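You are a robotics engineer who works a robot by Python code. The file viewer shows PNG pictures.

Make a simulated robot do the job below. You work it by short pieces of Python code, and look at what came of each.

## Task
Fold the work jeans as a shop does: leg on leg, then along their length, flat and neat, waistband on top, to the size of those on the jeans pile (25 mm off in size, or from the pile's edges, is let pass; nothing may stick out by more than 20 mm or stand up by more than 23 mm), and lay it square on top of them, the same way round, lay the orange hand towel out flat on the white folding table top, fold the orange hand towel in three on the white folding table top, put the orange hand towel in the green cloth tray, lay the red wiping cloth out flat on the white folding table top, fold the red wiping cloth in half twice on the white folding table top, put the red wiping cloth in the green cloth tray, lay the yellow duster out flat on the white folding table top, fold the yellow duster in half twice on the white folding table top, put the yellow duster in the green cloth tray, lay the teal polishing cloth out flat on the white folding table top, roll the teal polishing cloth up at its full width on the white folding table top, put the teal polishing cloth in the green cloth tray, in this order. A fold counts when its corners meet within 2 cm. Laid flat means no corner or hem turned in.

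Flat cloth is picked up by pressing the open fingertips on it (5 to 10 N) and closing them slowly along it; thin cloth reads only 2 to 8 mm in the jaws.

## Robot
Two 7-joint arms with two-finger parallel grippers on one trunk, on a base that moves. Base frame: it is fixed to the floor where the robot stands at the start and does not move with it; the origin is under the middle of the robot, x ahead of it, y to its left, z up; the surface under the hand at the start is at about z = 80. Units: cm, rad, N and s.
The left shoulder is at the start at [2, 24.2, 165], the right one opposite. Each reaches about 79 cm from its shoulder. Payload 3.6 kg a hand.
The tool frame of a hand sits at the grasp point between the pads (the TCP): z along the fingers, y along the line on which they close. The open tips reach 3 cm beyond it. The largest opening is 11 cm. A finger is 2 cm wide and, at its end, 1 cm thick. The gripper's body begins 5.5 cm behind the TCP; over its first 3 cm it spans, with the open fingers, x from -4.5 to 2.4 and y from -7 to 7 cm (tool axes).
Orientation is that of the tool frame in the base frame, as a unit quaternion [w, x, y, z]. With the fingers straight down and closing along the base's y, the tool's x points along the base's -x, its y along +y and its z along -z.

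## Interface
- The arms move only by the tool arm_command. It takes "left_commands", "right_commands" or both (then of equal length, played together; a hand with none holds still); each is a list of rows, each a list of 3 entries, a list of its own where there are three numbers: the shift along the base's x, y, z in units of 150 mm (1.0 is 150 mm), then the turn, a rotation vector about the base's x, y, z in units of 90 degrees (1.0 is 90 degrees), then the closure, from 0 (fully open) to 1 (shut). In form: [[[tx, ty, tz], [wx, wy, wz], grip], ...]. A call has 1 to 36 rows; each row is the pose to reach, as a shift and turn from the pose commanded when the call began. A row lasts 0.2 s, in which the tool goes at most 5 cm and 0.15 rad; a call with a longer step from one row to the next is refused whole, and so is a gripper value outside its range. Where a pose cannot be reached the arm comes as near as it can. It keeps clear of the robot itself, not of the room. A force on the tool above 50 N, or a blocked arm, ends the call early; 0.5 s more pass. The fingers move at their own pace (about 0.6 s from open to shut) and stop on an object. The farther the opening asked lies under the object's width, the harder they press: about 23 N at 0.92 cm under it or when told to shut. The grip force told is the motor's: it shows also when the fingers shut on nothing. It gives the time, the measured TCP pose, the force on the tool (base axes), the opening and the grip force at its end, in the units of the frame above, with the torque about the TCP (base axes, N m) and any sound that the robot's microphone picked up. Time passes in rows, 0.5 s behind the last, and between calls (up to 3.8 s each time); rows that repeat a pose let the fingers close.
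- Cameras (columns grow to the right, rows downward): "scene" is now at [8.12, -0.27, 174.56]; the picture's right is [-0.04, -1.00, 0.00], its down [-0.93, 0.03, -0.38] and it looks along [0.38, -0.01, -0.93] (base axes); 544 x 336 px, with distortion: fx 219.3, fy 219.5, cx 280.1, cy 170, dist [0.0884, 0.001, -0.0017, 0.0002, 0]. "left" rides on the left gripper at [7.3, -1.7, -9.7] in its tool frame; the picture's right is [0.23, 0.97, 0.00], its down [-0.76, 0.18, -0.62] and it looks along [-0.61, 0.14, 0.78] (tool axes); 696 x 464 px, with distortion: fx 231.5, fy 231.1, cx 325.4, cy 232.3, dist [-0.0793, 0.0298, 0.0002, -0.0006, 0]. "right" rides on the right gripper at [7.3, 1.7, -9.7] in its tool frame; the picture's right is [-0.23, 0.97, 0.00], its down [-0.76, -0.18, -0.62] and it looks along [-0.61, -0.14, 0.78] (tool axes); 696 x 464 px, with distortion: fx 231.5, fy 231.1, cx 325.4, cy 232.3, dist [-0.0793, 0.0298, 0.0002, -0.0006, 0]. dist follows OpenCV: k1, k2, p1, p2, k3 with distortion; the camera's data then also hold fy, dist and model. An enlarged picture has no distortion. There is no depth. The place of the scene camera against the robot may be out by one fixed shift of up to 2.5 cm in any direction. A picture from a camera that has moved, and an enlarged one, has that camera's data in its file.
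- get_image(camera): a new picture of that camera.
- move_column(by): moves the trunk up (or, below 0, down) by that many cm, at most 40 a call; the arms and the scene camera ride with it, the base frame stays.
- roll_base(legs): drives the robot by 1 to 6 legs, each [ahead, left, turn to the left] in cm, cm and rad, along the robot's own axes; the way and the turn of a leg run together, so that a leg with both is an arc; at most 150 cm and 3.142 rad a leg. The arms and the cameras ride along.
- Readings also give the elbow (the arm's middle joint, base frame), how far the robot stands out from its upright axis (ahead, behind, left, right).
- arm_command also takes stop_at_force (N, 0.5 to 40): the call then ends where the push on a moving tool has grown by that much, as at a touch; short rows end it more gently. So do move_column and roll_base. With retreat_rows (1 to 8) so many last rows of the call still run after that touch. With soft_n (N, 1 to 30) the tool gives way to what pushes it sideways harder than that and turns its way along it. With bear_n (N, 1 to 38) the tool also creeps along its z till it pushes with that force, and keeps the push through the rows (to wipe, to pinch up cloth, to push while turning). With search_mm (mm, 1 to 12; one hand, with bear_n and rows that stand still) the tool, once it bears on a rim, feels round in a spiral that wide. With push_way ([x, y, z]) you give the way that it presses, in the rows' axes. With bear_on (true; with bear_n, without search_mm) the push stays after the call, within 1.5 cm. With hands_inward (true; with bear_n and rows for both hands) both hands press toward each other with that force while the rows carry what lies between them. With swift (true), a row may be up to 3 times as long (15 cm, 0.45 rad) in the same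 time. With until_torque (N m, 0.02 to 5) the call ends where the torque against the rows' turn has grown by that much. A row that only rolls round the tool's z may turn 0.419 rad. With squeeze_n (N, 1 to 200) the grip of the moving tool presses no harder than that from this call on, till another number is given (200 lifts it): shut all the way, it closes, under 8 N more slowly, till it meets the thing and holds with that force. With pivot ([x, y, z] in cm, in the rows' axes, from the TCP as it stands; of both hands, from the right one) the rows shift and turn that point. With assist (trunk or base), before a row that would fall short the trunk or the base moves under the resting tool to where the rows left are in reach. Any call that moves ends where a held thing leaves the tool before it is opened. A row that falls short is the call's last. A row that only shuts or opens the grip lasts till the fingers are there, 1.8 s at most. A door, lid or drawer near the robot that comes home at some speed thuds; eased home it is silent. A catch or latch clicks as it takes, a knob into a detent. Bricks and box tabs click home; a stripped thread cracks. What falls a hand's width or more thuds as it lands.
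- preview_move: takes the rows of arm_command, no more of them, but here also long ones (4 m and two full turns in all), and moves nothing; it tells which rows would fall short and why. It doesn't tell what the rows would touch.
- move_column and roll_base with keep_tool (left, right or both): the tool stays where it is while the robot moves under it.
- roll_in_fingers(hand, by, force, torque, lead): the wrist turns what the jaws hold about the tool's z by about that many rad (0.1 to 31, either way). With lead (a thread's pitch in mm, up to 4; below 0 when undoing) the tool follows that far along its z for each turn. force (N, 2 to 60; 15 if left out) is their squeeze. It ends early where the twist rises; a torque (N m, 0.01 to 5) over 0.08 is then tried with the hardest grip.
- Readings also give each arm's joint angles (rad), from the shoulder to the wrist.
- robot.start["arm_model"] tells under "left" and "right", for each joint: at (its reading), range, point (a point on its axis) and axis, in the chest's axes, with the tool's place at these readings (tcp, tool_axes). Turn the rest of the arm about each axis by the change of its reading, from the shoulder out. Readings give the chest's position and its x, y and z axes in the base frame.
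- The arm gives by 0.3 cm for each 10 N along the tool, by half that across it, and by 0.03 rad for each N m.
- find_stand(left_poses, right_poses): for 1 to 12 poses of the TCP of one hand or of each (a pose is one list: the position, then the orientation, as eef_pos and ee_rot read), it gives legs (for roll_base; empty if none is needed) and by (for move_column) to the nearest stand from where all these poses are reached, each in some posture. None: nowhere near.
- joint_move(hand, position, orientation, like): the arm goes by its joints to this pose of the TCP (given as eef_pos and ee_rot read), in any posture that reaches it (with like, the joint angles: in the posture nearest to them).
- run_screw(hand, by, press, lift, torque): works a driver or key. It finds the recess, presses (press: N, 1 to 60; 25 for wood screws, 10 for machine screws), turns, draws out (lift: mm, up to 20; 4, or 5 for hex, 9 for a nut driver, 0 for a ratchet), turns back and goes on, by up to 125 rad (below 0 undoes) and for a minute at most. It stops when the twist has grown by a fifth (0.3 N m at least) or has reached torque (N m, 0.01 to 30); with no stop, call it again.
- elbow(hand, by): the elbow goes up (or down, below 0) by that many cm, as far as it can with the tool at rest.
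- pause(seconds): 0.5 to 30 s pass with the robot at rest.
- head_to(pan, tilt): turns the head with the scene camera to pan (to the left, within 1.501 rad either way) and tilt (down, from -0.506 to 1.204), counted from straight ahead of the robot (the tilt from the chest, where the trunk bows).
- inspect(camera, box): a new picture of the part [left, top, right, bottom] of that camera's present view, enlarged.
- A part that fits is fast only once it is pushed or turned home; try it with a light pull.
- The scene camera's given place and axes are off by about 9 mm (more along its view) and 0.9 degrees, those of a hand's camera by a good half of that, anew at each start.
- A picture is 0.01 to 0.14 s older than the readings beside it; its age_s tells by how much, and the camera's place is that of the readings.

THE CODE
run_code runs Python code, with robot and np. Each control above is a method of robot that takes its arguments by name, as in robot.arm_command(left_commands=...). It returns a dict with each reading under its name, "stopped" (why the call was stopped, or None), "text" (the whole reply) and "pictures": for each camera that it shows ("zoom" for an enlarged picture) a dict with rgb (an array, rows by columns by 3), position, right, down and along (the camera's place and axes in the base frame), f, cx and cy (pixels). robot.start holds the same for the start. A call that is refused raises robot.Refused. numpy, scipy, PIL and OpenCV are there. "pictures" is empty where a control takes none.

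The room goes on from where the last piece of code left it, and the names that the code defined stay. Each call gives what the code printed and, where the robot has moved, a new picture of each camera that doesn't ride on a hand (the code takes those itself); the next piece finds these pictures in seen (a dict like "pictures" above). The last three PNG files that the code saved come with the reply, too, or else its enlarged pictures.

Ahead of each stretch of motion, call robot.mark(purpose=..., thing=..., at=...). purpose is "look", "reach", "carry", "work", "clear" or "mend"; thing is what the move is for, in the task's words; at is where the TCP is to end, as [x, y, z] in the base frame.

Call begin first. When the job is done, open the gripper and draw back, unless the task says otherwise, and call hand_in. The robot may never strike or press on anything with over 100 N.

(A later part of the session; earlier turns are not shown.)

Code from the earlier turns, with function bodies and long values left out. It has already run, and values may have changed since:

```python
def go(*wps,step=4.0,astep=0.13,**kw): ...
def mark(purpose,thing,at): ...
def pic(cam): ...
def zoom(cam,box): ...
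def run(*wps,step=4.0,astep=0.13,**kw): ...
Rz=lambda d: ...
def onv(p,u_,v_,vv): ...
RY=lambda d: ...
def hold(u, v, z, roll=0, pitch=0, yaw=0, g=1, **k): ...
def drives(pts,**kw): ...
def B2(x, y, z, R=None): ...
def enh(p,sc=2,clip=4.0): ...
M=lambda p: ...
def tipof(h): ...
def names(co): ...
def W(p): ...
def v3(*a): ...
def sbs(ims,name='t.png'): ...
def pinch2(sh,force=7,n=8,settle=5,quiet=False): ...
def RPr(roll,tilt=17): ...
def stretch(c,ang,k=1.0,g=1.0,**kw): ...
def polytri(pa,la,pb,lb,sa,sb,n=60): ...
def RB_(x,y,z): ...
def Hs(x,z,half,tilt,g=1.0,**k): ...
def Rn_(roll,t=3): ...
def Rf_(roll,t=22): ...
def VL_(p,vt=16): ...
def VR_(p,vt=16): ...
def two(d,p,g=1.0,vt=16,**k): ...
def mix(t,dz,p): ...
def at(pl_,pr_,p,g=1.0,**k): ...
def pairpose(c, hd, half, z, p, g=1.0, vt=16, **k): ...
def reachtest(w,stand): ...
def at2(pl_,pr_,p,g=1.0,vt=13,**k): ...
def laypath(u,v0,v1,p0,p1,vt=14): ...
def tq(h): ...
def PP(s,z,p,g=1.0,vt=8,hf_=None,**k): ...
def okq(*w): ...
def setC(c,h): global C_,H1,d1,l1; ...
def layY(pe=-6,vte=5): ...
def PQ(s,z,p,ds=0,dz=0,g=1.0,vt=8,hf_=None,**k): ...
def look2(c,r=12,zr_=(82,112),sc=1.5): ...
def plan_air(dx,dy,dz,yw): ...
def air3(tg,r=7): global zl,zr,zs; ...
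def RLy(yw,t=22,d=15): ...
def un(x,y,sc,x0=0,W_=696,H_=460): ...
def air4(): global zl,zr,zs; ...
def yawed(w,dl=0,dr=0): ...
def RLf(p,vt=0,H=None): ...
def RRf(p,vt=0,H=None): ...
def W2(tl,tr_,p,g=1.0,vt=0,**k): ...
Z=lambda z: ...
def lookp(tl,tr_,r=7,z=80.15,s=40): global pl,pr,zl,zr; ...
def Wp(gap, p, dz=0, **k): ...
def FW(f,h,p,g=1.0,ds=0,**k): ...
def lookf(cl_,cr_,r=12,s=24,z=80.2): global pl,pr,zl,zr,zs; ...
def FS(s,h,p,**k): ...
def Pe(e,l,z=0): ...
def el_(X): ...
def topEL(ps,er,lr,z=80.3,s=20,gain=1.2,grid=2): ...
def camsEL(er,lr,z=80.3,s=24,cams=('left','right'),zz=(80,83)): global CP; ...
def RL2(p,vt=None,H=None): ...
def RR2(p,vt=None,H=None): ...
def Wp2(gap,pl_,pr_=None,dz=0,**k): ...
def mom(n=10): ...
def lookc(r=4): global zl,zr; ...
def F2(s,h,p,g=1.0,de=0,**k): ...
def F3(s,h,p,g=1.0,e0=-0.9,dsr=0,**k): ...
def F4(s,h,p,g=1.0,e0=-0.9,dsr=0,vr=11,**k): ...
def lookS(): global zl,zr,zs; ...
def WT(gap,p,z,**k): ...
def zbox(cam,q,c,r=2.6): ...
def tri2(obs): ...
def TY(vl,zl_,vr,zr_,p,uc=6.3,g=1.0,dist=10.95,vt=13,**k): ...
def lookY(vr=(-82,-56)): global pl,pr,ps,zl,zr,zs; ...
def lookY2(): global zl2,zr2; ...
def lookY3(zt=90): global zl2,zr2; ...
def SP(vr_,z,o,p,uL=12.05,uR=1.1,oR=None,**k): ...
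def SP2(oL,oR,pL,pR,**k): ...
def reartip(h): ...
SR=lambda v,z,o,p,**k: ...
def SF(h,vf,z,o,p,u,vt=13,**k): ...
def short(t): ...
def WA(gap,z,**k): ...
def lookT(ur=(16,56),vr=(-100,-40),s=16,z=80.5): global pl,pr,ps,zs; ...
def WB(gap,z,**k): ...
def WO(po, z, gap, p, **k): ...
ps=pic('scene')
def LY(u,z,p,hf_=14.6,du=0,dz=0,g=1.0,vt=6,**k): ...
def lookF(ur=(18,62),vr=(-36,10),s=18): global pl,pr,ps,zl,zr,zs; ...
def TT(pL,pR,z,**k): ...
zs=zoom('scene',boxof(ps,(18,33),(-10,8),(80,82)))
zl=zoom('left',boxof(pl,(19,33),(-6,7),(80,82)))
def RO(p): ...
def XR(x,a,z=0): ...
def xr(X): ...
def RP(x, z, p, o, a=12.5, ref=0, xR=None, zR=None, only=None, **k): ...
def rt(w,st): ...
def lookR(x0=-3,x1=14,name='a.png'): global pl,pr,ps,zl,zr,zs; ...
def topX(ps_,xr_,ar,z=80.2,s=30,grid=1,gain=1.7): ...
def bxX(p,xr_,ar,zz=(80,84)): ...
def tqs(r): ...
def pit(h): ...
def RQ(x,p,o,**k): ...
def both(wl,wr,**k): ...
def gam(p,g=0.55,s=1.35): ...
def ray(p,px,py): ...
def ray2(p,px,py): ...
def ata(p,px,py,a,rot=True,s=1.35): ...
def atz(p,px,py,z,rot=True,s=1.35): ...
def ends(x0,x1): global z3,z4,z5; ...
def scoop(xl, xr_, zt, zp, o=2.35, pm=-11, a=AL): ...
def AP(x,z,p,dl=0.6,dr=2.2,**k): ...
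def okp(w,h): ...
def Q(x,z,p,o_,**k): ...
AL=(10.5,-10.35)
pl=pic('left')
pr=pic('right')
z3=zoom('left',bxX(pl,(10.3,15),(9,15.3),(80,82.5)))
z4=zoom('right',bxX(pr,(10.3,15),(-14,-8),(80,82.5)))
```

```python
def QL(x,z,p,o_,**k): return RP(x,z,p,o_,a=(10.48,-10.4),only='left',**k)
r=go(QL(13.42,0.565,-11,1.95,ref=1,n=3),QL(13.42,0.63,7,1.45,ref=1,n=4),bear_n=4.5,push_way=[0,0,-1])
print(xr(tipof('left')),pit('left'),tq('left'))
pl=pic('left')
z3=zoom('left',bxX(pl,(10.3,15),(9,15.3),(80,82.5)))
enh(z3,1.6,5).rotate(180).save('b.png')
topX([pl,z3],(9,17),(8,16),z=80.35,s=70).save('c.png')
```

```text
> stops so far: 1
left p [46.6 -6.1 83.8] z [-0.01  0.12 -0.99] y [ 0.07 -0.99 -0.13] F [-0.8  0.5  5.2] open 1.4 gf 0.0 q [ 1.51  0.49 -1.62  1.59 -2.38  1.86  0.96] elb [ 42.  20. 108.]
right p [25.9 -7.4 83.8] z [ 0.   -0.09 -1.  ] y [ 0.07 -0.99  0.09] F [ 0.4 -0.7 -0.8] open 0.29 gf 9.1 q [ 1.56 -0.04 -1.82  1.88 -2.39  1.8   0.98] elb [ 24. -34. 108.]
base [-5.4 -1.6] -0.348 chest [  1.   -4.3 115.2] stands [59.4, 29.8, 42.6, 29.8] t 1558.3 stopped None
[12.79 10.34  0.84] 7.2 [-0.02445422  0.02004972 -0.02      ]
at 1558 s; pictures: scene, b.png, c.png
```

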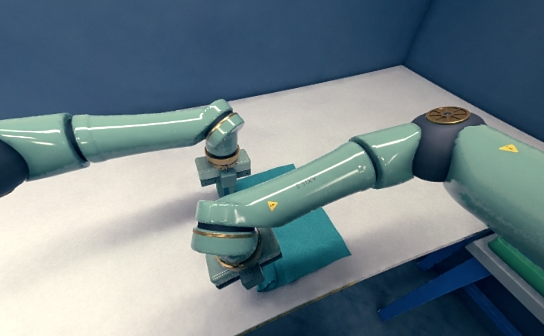

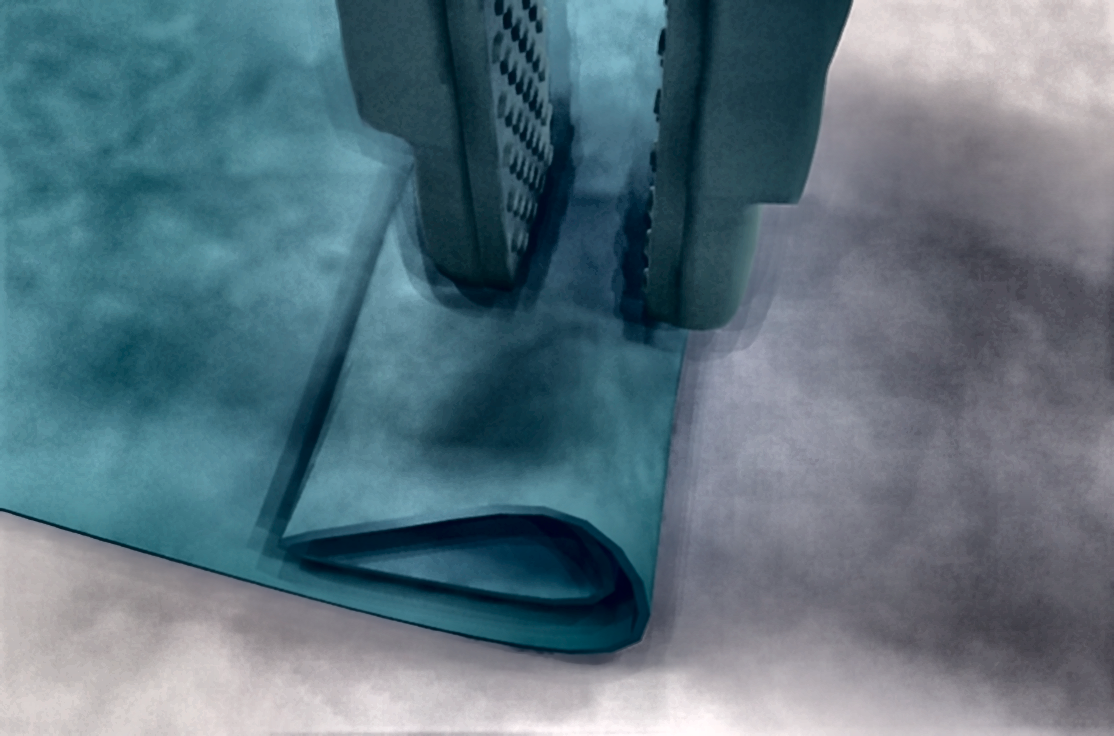

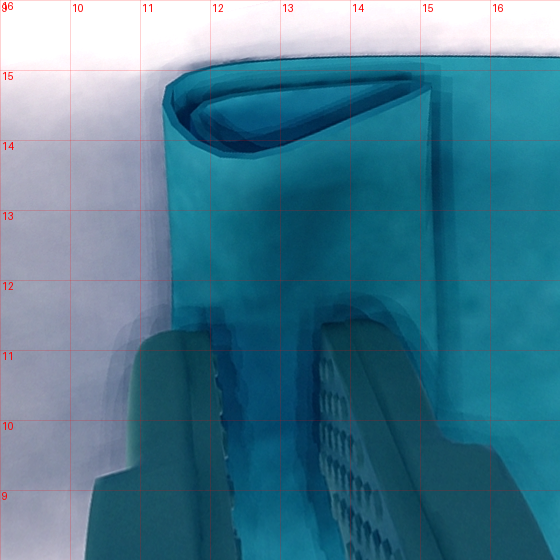

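```python
mark('work','teal polishing cloth',XR(16,-10.3,87.5))
AL=(10.5,-10.2)
run(both(RP(13.5,2.0,0,2.0,a=AL,ref=1),RP(13.3,1.2,-3,0,a=AL),n=2),
    both(RP(13.6,2.9,-15,3.5,a=AL,ref=1),RP(13.9,2.8,6,0,a=AL),n=3),
    both(RP(10.7,0.6,-30,3.9,a=AL,ref=-1),RP(15.2,4.6,18,0,a=(10.5,-10.0)),n=3))
print(xr(tipof('left')),xr(tipof('right')))
lookR(9,18)
z3=zoom('left',bxX(pl,(10.3,16),(7,15.3),(80,83)))
enh(z3,1.6,5).rotate(180).save('a.png')
```

```text
> stops so far: 1
left p [46.7 -3.7 84. ] z [ 0.04 -0.5  -0.87] y [ 0.06 -0.86  0.5 ] F [ 1.2 -0.   4. ] open 3.88 gf 0.0 q [ 1.12  0.89 -1.24  1.9  -2.21  1.19  1.02] elb [ 36.  33. 103.]
right p [ 26.5 -10.5  87.4] z [-0.02  0.31 -0.95] y [ 0.07 -0.95 -0.31] F [-0.2 -0.2 -0.6] open 0.29 gf 9.3 q [ 1.44  0.33 -1.6   2.08 -2.27  1.55  0.86] elb [ 19. -44. 105.]
base [-5.4 -1.6] -0.346 chest [  1.   -4.3 115.2] stands [55.6, 29.8, 54.0, 36.9] t 1560.3 stopped None
[12.23 10.66  1.42] [15.14 -9.98  4.55]
at 1560 s; pictures: scene, b.png, c.png, a.png
```

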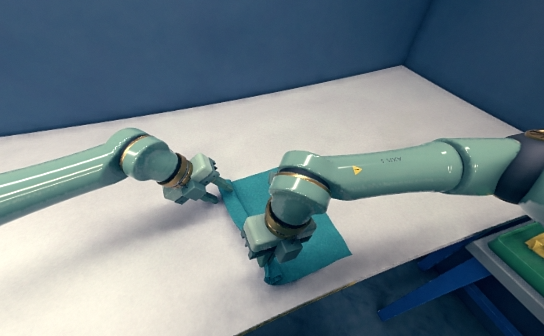

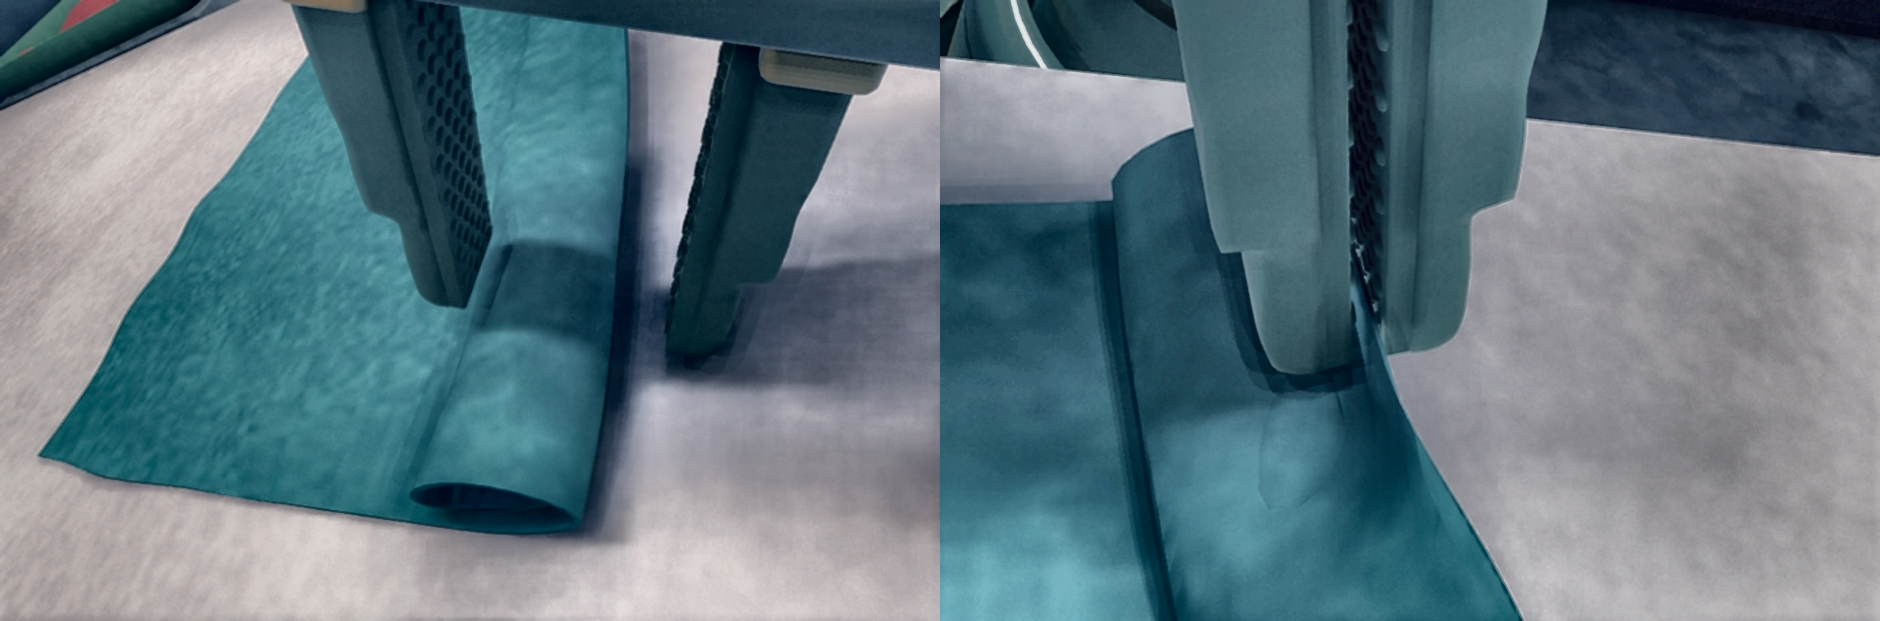

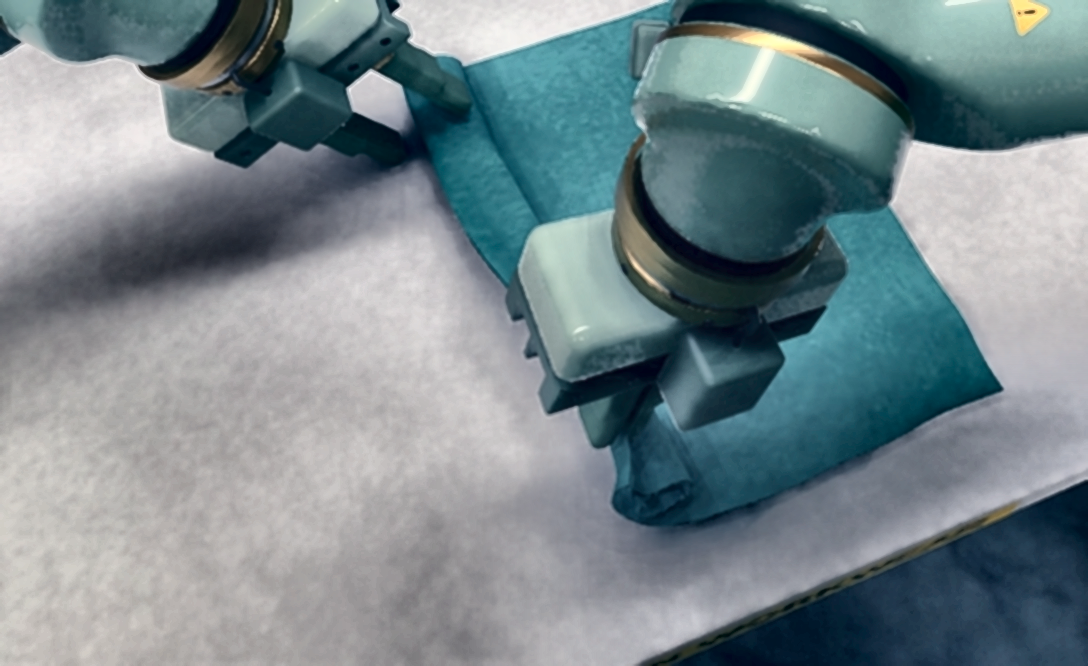

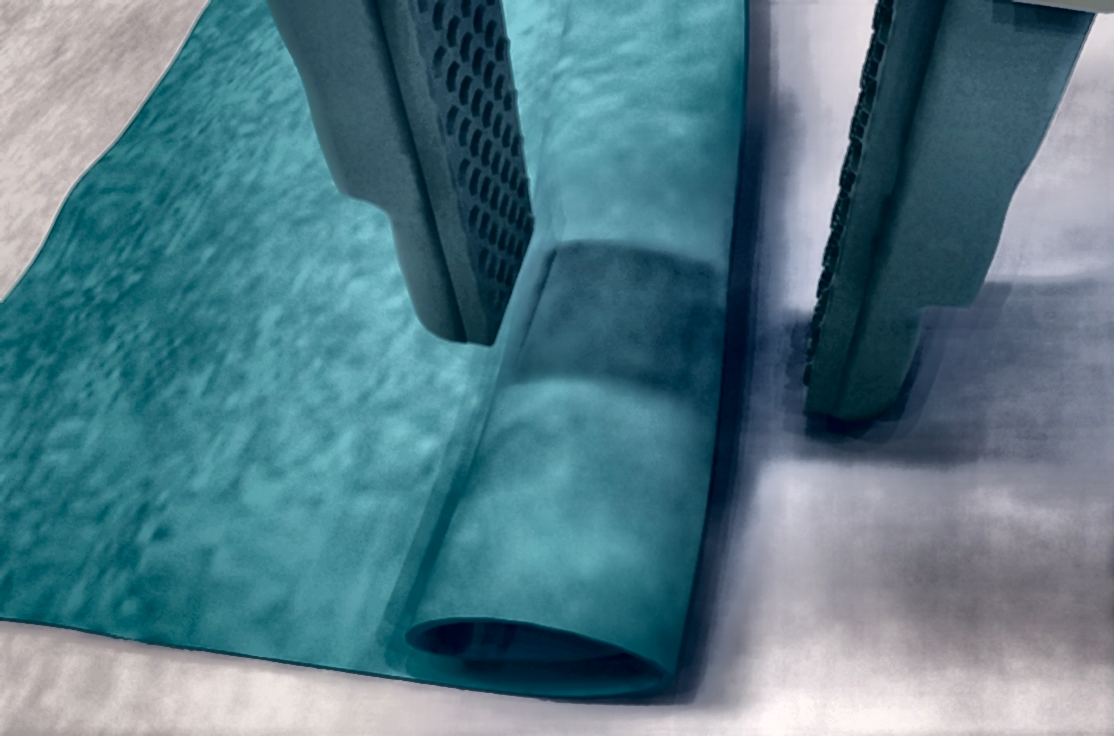

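```python
print(xr(pl['position']))
sbs([topX([pl,z3],(9,20),(-2,17),z=80.0,s=40),topX([ps,zs],(9,20),(-2,17),z=80.0,s=40),topX([ps,zs],(9,22),(-17,2),z=80.0,s=40)],'b.png')
```

```text
[ 4.6  18.14 11.59]
at 1560 s; pictures: b.png
```

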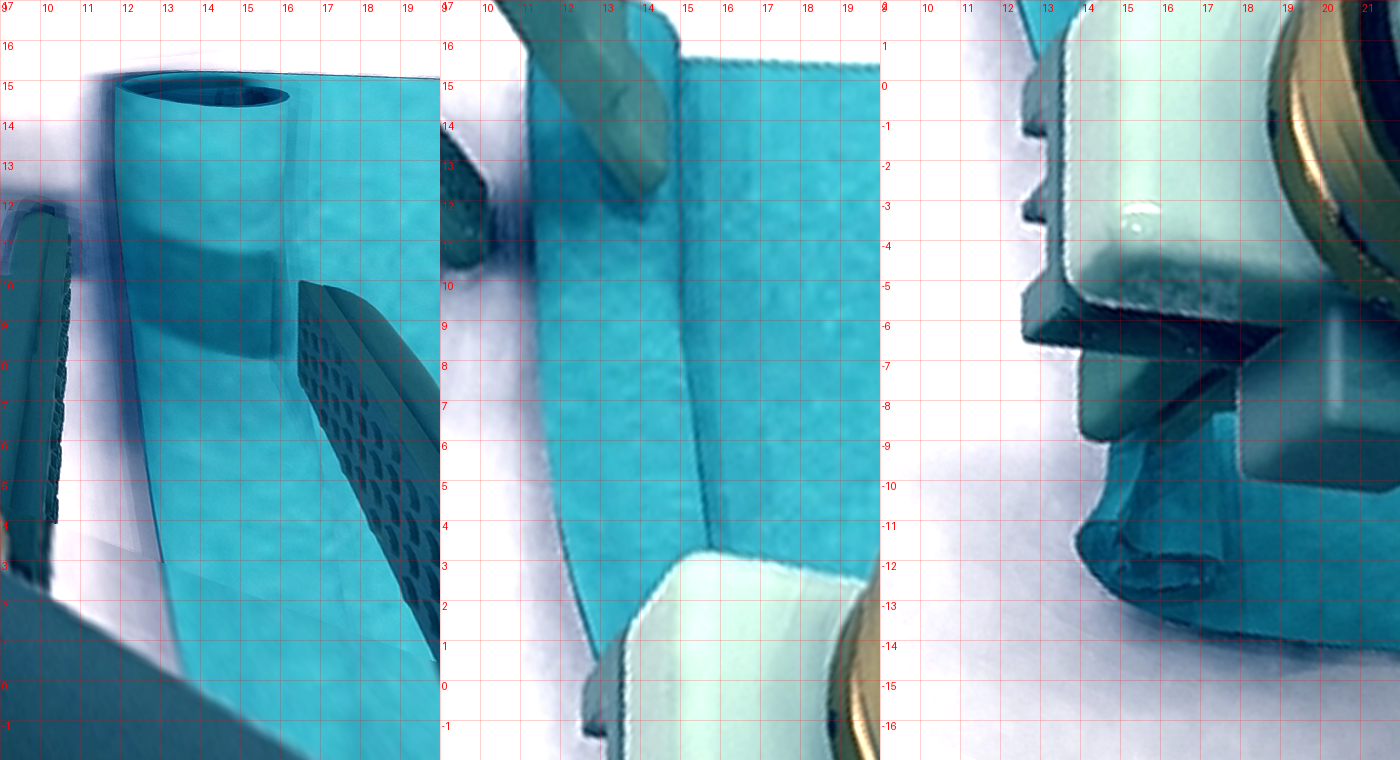

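```python
run(both(RP(10.9,0.72,-30,3.9,a=(10,0),ref=-1),RP(15.6,9.6,18,0,a=(10.5,-8.9)),n=4))
print(xr(tipof('left')),xr(tipof('right')))
lookR(9,18)
z3=zoom('left',bxX(pl,(10.3,16),(7,15.3),(80,83)))
enh(z3,1.6,5).rotate(180).save('a.png')
sbs([topX([pl,z3],(9,20),(-2,17),z=80.0,s=40),topX([ps,zs],(9,20),(-2,17),z=80.0,s=40),topX([ps],(9,36),(-17,17),z=80.0,s=22)],'b.png')
```

```text
> stops so far: 1
left p [46.  -4.1 84.1] z [ 0.03 -0.5  -0.86] y [ 0.07 -0.86  0.5 ] F [ 0.5 -0.5 -0.1] open 3.94 gf 0.1 q [ 1.12  0.89 -1.24  1.92 -2.22  1.2   1.04] elb [ 36.  33. 103.]
right p [ 27.6 -10.9  92.4] z [-0.03  0.31 -0.95] y [ 0.07 -0.95 -0.31] F [ 0.2 -0.4 -0.2] open 0.29 gf 9.6 q [ 1.53  0.32 -1.51  2.08 -2.16  1.62  0.83] elb [ 20. -44. 108.]
base [-5.4 -1.6] -0.348 chest [  1.   -4.3 115.2] stands [55.2, 29.8, 53.8, 37.0] t 1561.6 stopped None
[12.6   9.96  1.55] [15.63 -8.9   9.51]
at 1562 s; pictures: scene, c.png, a.png, b.png
```

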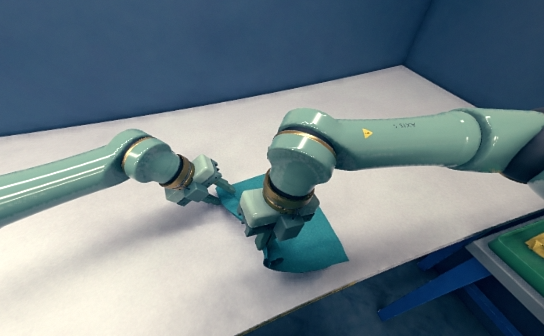

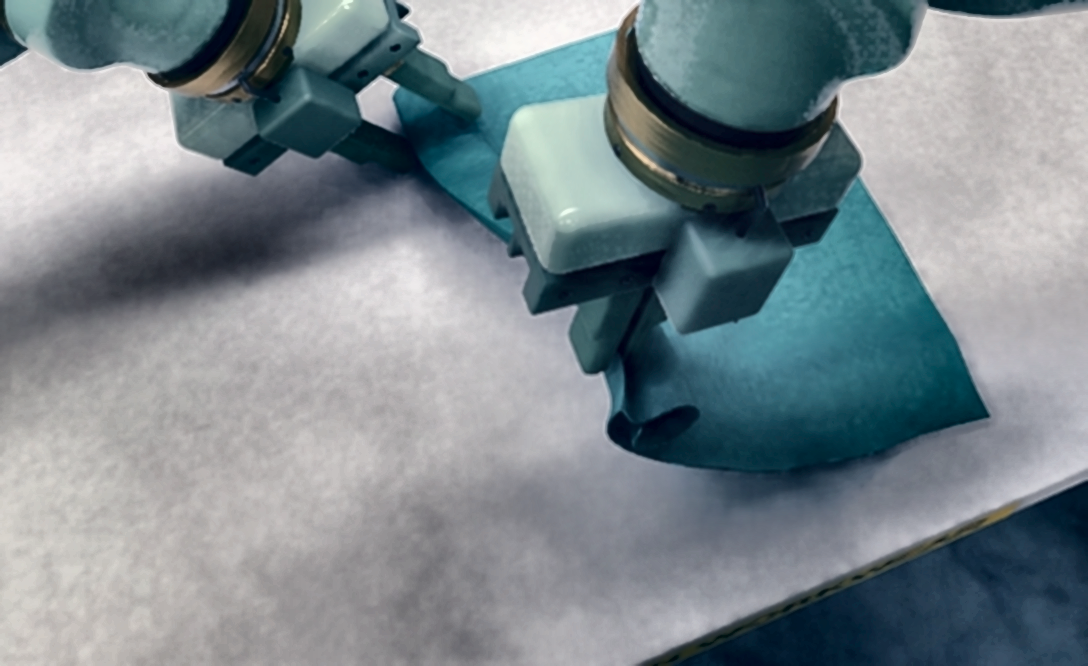

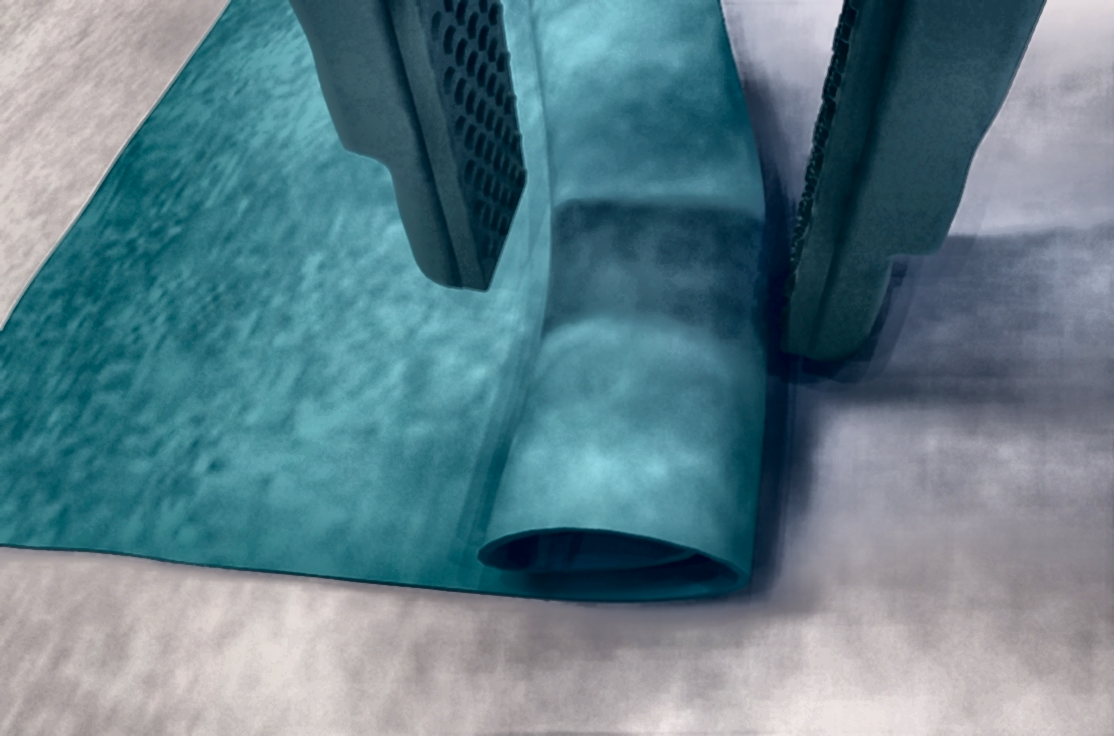

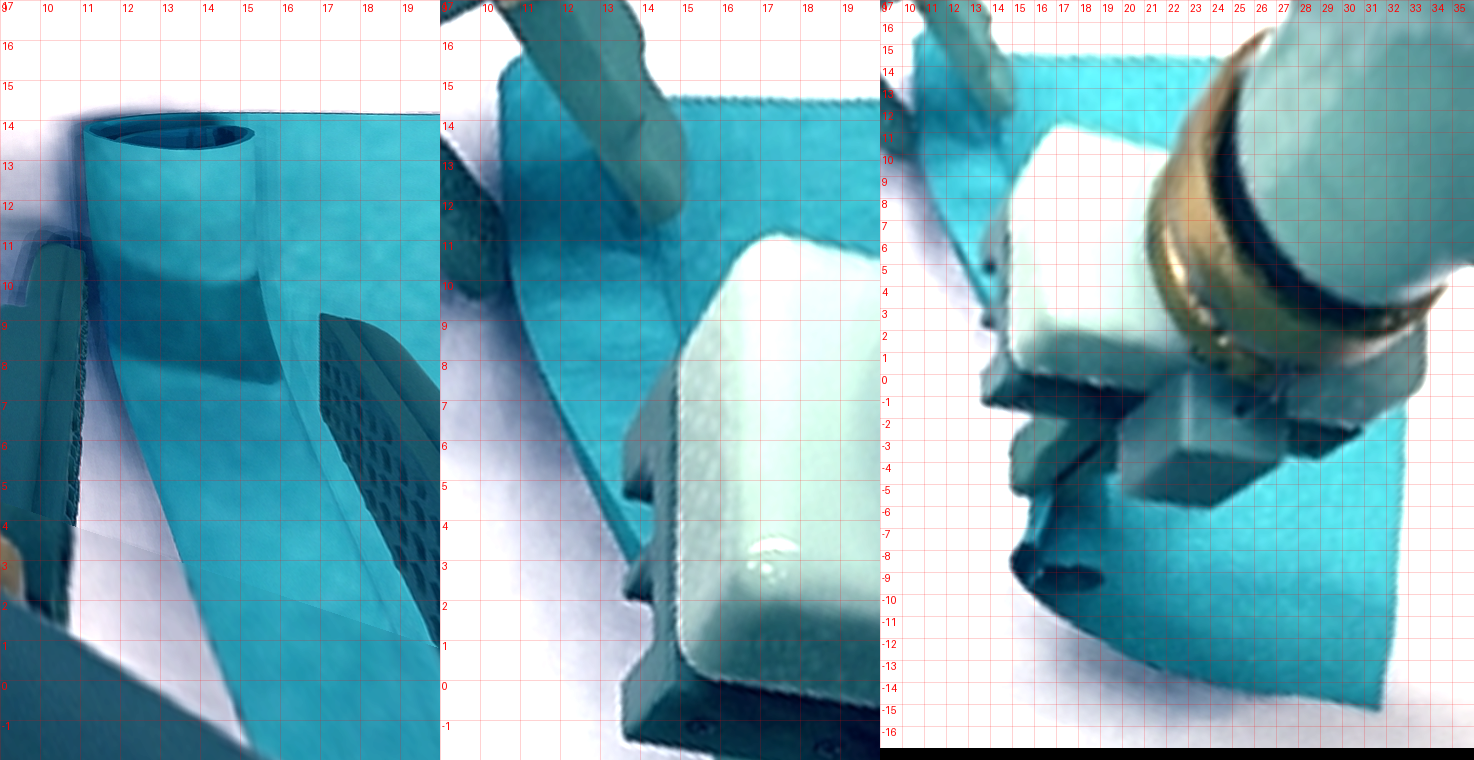

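```python
def QL(x,z,p,o_,a=7.6,**k): return RP(x,z,p,o_,a=(a,0),only='left',**k)
run(QL(10.8,0.7,-30,3.9,ref=-1,a=8.6,n=1),QL(11.2,0.66,-30,3.6,ref=-1,n=2),QL(12.1,0.64,-30,2.6,ref=-1,n=3),QL(12.3,0.7,-28,1.4,ref=-1,n=3))
print(xr(tipof('left')),xr(tipof('right')))
pl=pic('left')
z3=zoom('left',bxX(pl,(10.3,16),(5,14.5),(80,83)))
enh(z3,1.6,5).rotate(180).save('a.png')
```

```text
> stops so far: 1
left p [43.7 -4.8 83.7] z [ 0.03 -0.47 -0.88] y [ 0.06 -0.88  0.47] F [0.4 0.9 0.2] open 1.43 gf 0.1 q [ 1.12  0.87 -1.27  1.98 -2.31  1.25  1.12] elb [ 36.  32. 102.]
right p [ 27.6 -10.9  92.3] z [-0.03  0.31 -0.95] y [ 0.07 -0.95 -0.31] F [ 0.5 -0.3 -0.2] open 0.29 gf 9.7 q [ 1.53  0.32 -1.51  2.08 -2.16  1.62  0.83] elb [ 20. -44. 108.]
base [-5.4 -1.6] -0.346 chest [  1.   -4.3 115.2] stands [53.5, 29.8, 53.2, 37.0] t 1563.7 stopped None
[13.03  7.51  1.05] [15.62 -8.9   9.47]
at 1564 s; pictures: scene, a.png
```

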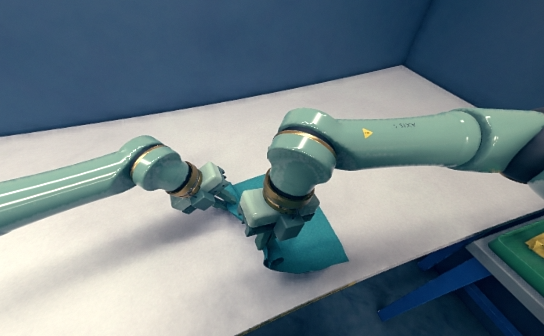

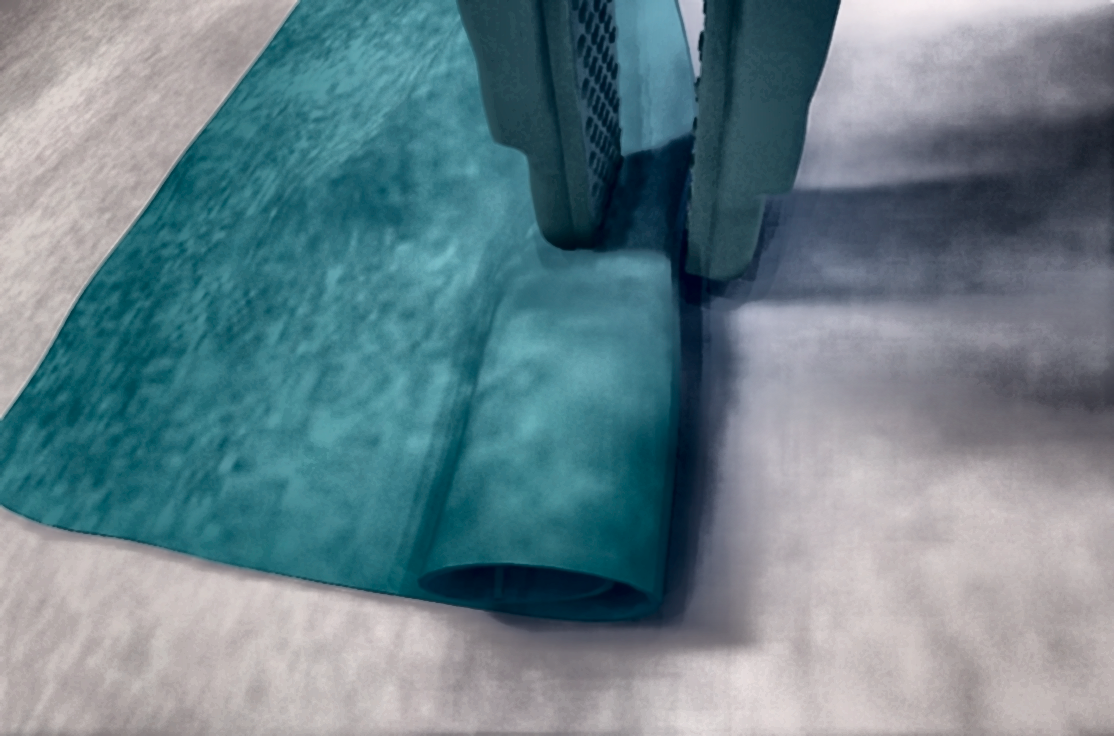

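```python
run(QL(12.7,0.66,-24,0.7,ref=-1,a=7.5,n=2),QL(12.95,0.75,-22,0,a=7.5,n=3),QL(12.95,0.75,-22,0,a=7.5,n=1))
print(xr(tipof('left')),xr(tipof('right')))
pl=pic('left')
z3=zoom('left',bxX(pl,(10.3,16),(5,14.5),(80,83)))
enh(z3,1.6,5).rotate(180).save('a.png')
```

```text
> stops so far: 1
left p [43.8 -5.  83.6] z [ 0.03 -0.38 -0.92] y [ 0.06 -0.92  0.38] F [-0.4 -0.   4.9] open 0.52 gf 20.9 q [ 1.18  0.82 -1.32  1.96 -2.36  1.37  1.13] elb [ 37.  30. 103.]
right p [ 27.6 -10.9  92.3] z [-0.03  0.31 -0.95] y [ 0.07 -0.95 -0.31] F [ 0.6 -0.   0. ] open 0.29 gf 9.0 q [ 1.53  0.32 -1.51  2.08 -2.16  1.62  0.83] elb [ 20. -44. 108.]
base [-5.4 -1.6] -0.346 chest [  1.   -4.3 115.2] stands [53.8, 29.8, 51.9, 37.0] t 1565.3 stopped None
[12.97  7.65  0.84] [15.62 -8.92  9.48]
at 1565 s; pictures: scene, a.png
```

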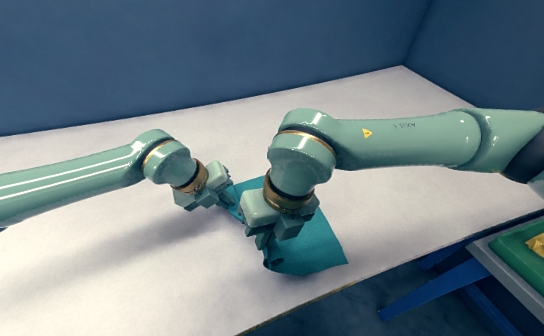

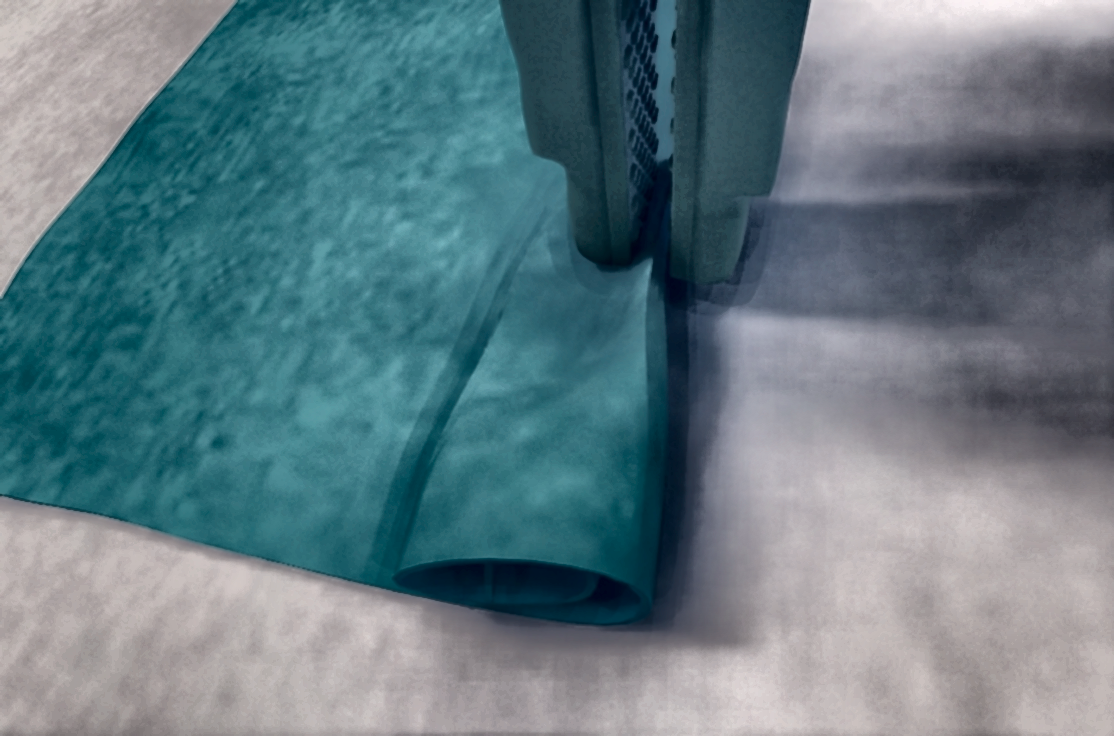

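```python
mark('work','teal polishing cloth',XR(13.5,8.2,89))
run(both(RP(13.0,2.6,-12,0,a=(7.8,0)),RP(14.9,8.6,18,0,a=(0,-9.7)),n=2),both(RP(12.8,5.2,8,0,a=(8.2,0)),RP(13.4,7.0,20,0,a=(0,-10.3)),n=3),RP(12.3,6.0,24,0,a=(8.3,-10.35),n=3))
print(xr(tipof('left')),xr(tipof('right')))
lookR(8,18)
topX([ps],(6,36),(-17,17),z=80.2,s=24).save('a.png')
```

```text
> stops so far: 1
left p [44.5 -6.6 88.8] z [-0.03  0.41 -0.91] y [ 0.07 -0.91 -0.41] F [-0.4 -0.8 -0.2] open 0.38 gf 18.5 q [ 1.71  0.3  -1.79  1.51 -2.34  2.19  0.87] elb [ 42.  13. 113.]
right p [26.  -7.9 89. ] z [-0.02  0.4  -0.91] y [ 0.08 -0.91 -0.41] F [ 0.4  0.4 -0.4] open 0.29 gf 9.3 q [ 1.4   0.3  -1.54  2.09 -2.25  1.5   0.89] elb [ 19. -44. 104.]
base [-5.4 -1.6] -0.346 chest [  1.   -4.3 115.2] stands [58.9, 29.8, 37.5, 36.4] t 1567.3 stopped None
[12.26  8.26  6.07] [ 12.25 -10.32   6.3 ]
at 1567 s; pictures: scene, b.png, c.png, a.png
```

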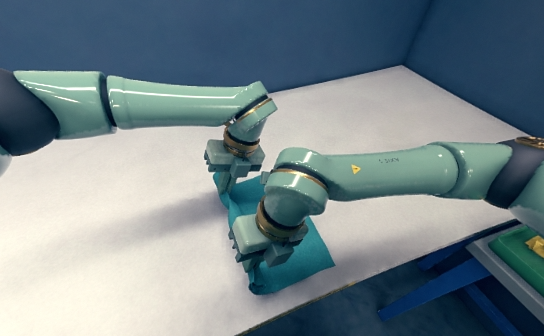

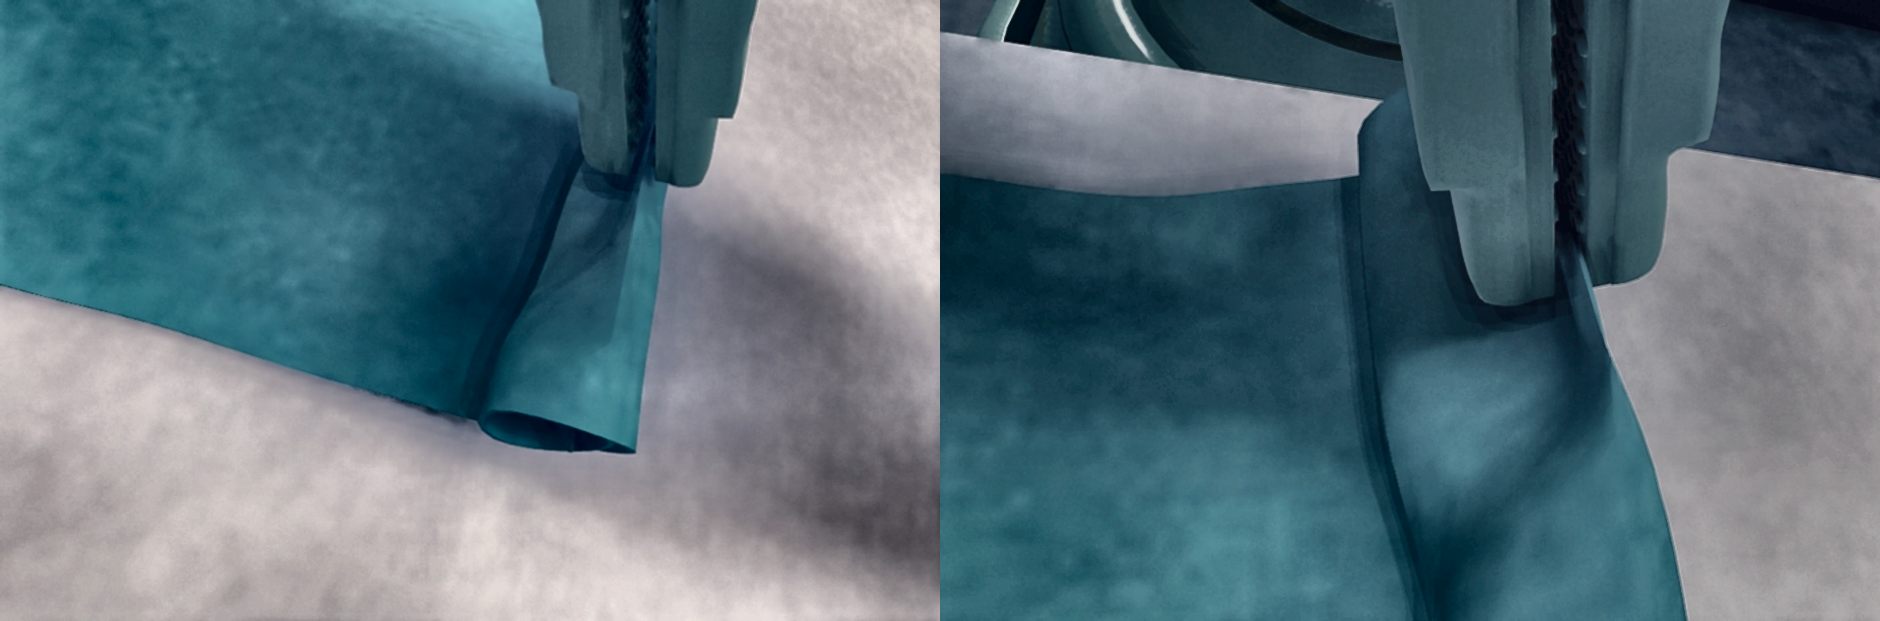

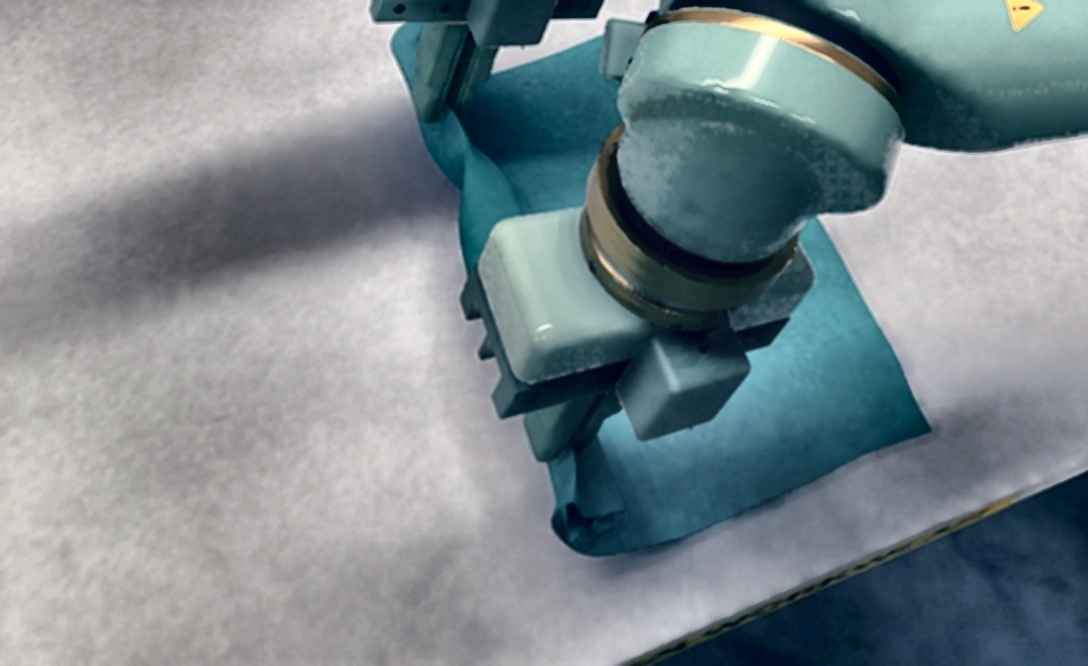

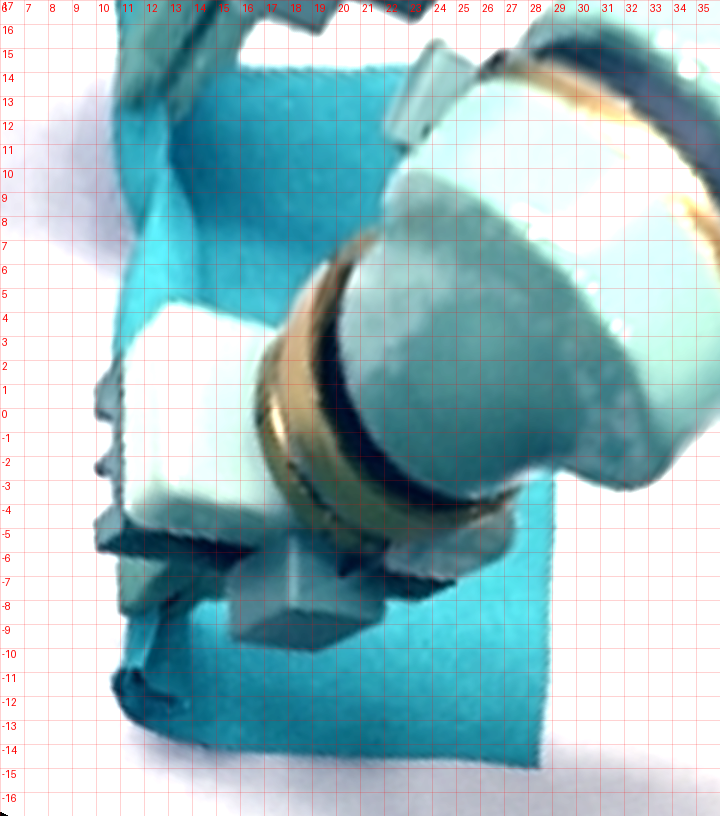

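```python
print(xr(pl['position']),xr(pr['position']))
z6=zoom('scene',bxX(ps,(9,16),(2,16),(80,87))); enh(z6,1.8,4).save('c.png')
z3=zoom('left',bxX(pl,(10.3,16),(7,15),(82,87))); z4=zoom('right',bxX(pr,(10,16),(-12,-1),(82,87)))
sbs([enh(z3,1.35,5).rotate(180),enh(z4,1.35,5).rotate(180)],'b.png')
for nm,px,py in(('rear corner',635,452),('front',482,425),('tail edge',400,395)):
    print(nm,[ata(zl,px,py,a).tolist() for a in(13.8,14.2,14.6)])
```

```text
[15.92 15.8  17.91] [19.15 -2.43 17.91]
rear corner [[9.76, 13.8, 2.8], [11.0, 14.2, 5.82], [12.23, 14.6, 8.85]]
front [[12.45, 13.8, -0.79], [13.15, 14.2, 2.95], [13.84, 14.6, 6.69]]
tail edge [[14.66, 13.8, -0.12], [14.91, 14.2, 3.49], [15.16, 14.6, 7.1]]
at 1567 s; pictures: c.png, b.png
```

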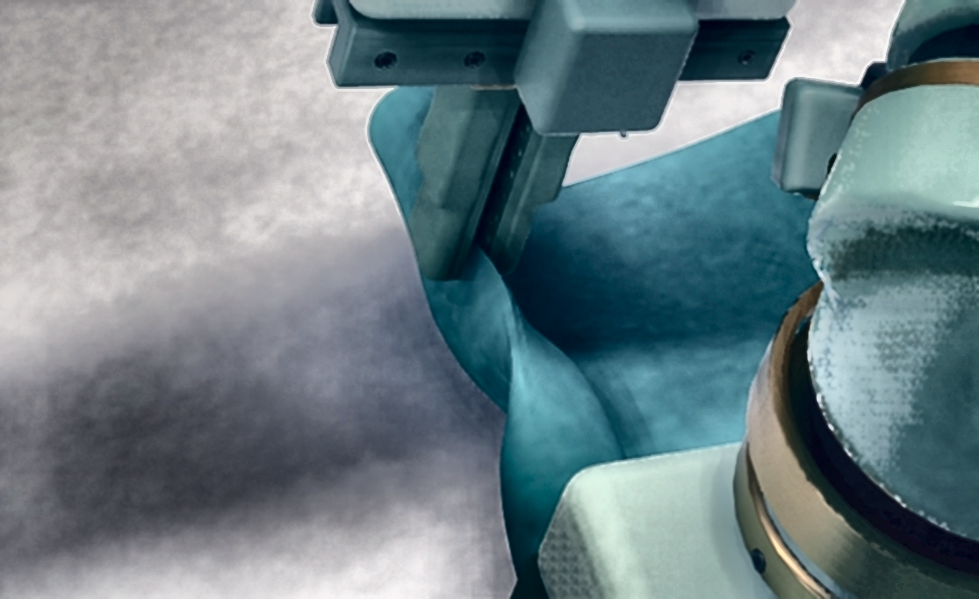

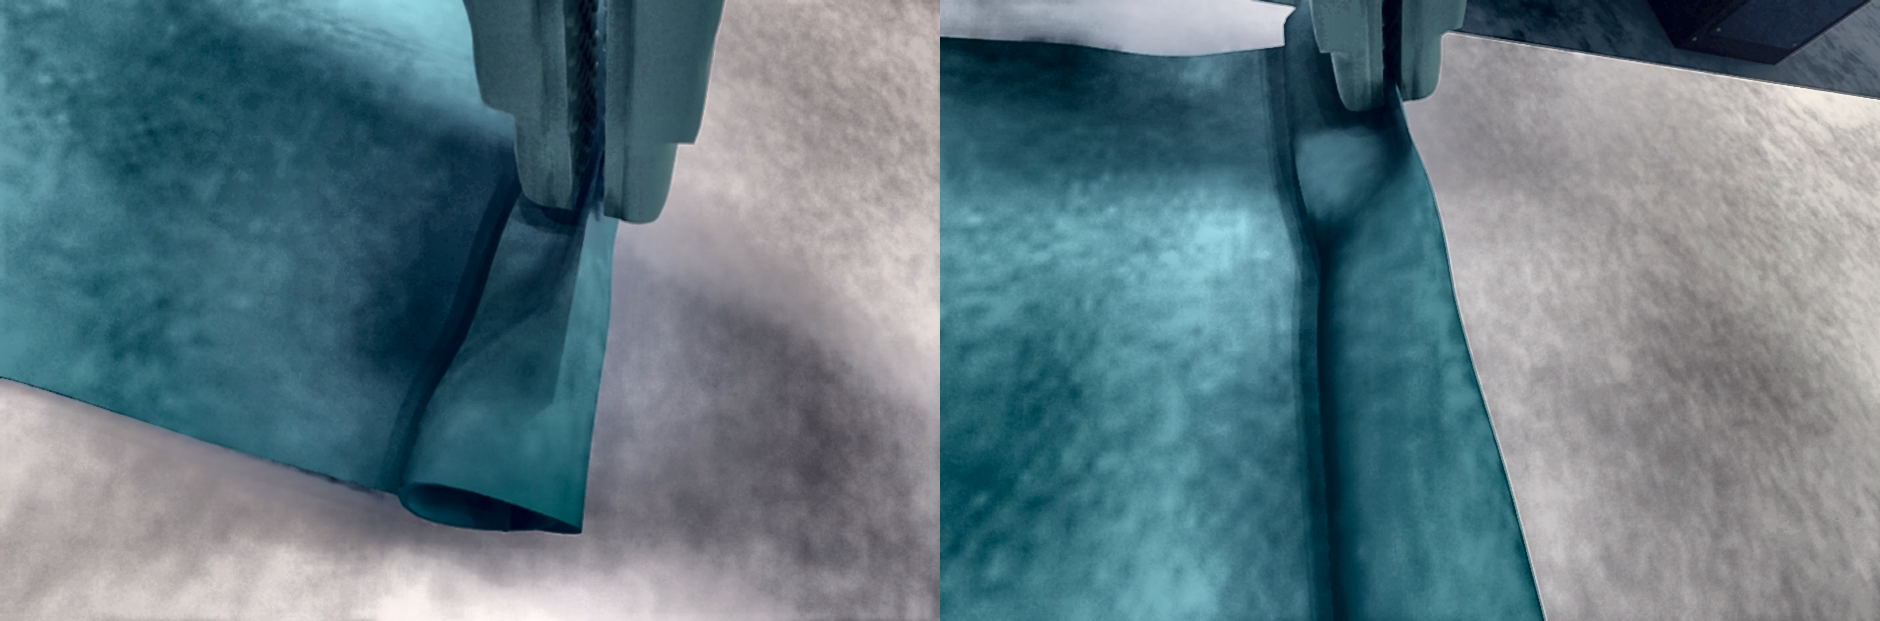

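```python
AL=(8.25,-10.35)
run(RP(12.0,4.7,32,0,a=AL,xR=11.2,zR=5.0,n=2),RP(11.8,3.5,40,0,a=AL,xR=10.8,zR=3.9,n=2),RP(13.6,3.2,46,0,a=AL,xR=12.8,zR=3.7,n=3))
print(xr(tipof('left')),xr(tipof('right')))
lookR(8,18)
topX([ps],(6,36),(-17,17),z=80.2,s=24).save('a.png')
```

```text
> stops so far: 1
left p [44.7 -8.8 85.2] z [-0.06  0.72 -0.69] y [ 0.05 -0.69 -0.72] F [ 0.1 -0.1  0.2] open 0.38 gf 18.0 q [ 1.68 -0.1  -2.13  0.98 -2.29  2.4   0.55] elb [ 38.   2. 111.]
right p [26.  -9.4 85.9] z [-0.06  0.72 -0.69] y [ 0.05 -0.69 -0.72] F [ 0.7 -0.2 -0.3] open 0.29 gf 9.9 q [ 1.1   0.51 -1.4   2.03 -2.    1.17  0.58] elb [ 11. -47.  98.]
base [-5.4 -1.6] -0.346 chest [  1.   -4.3 115.2] stands [61.3, 29.8, 30.1, 43.3] t 1569.3 stopped None
[13.54  8.26  3.1 ] [ 12.77 -10.41   3.83]
at 1570 s; pictures: scene, b.png, c.png, a.png
```

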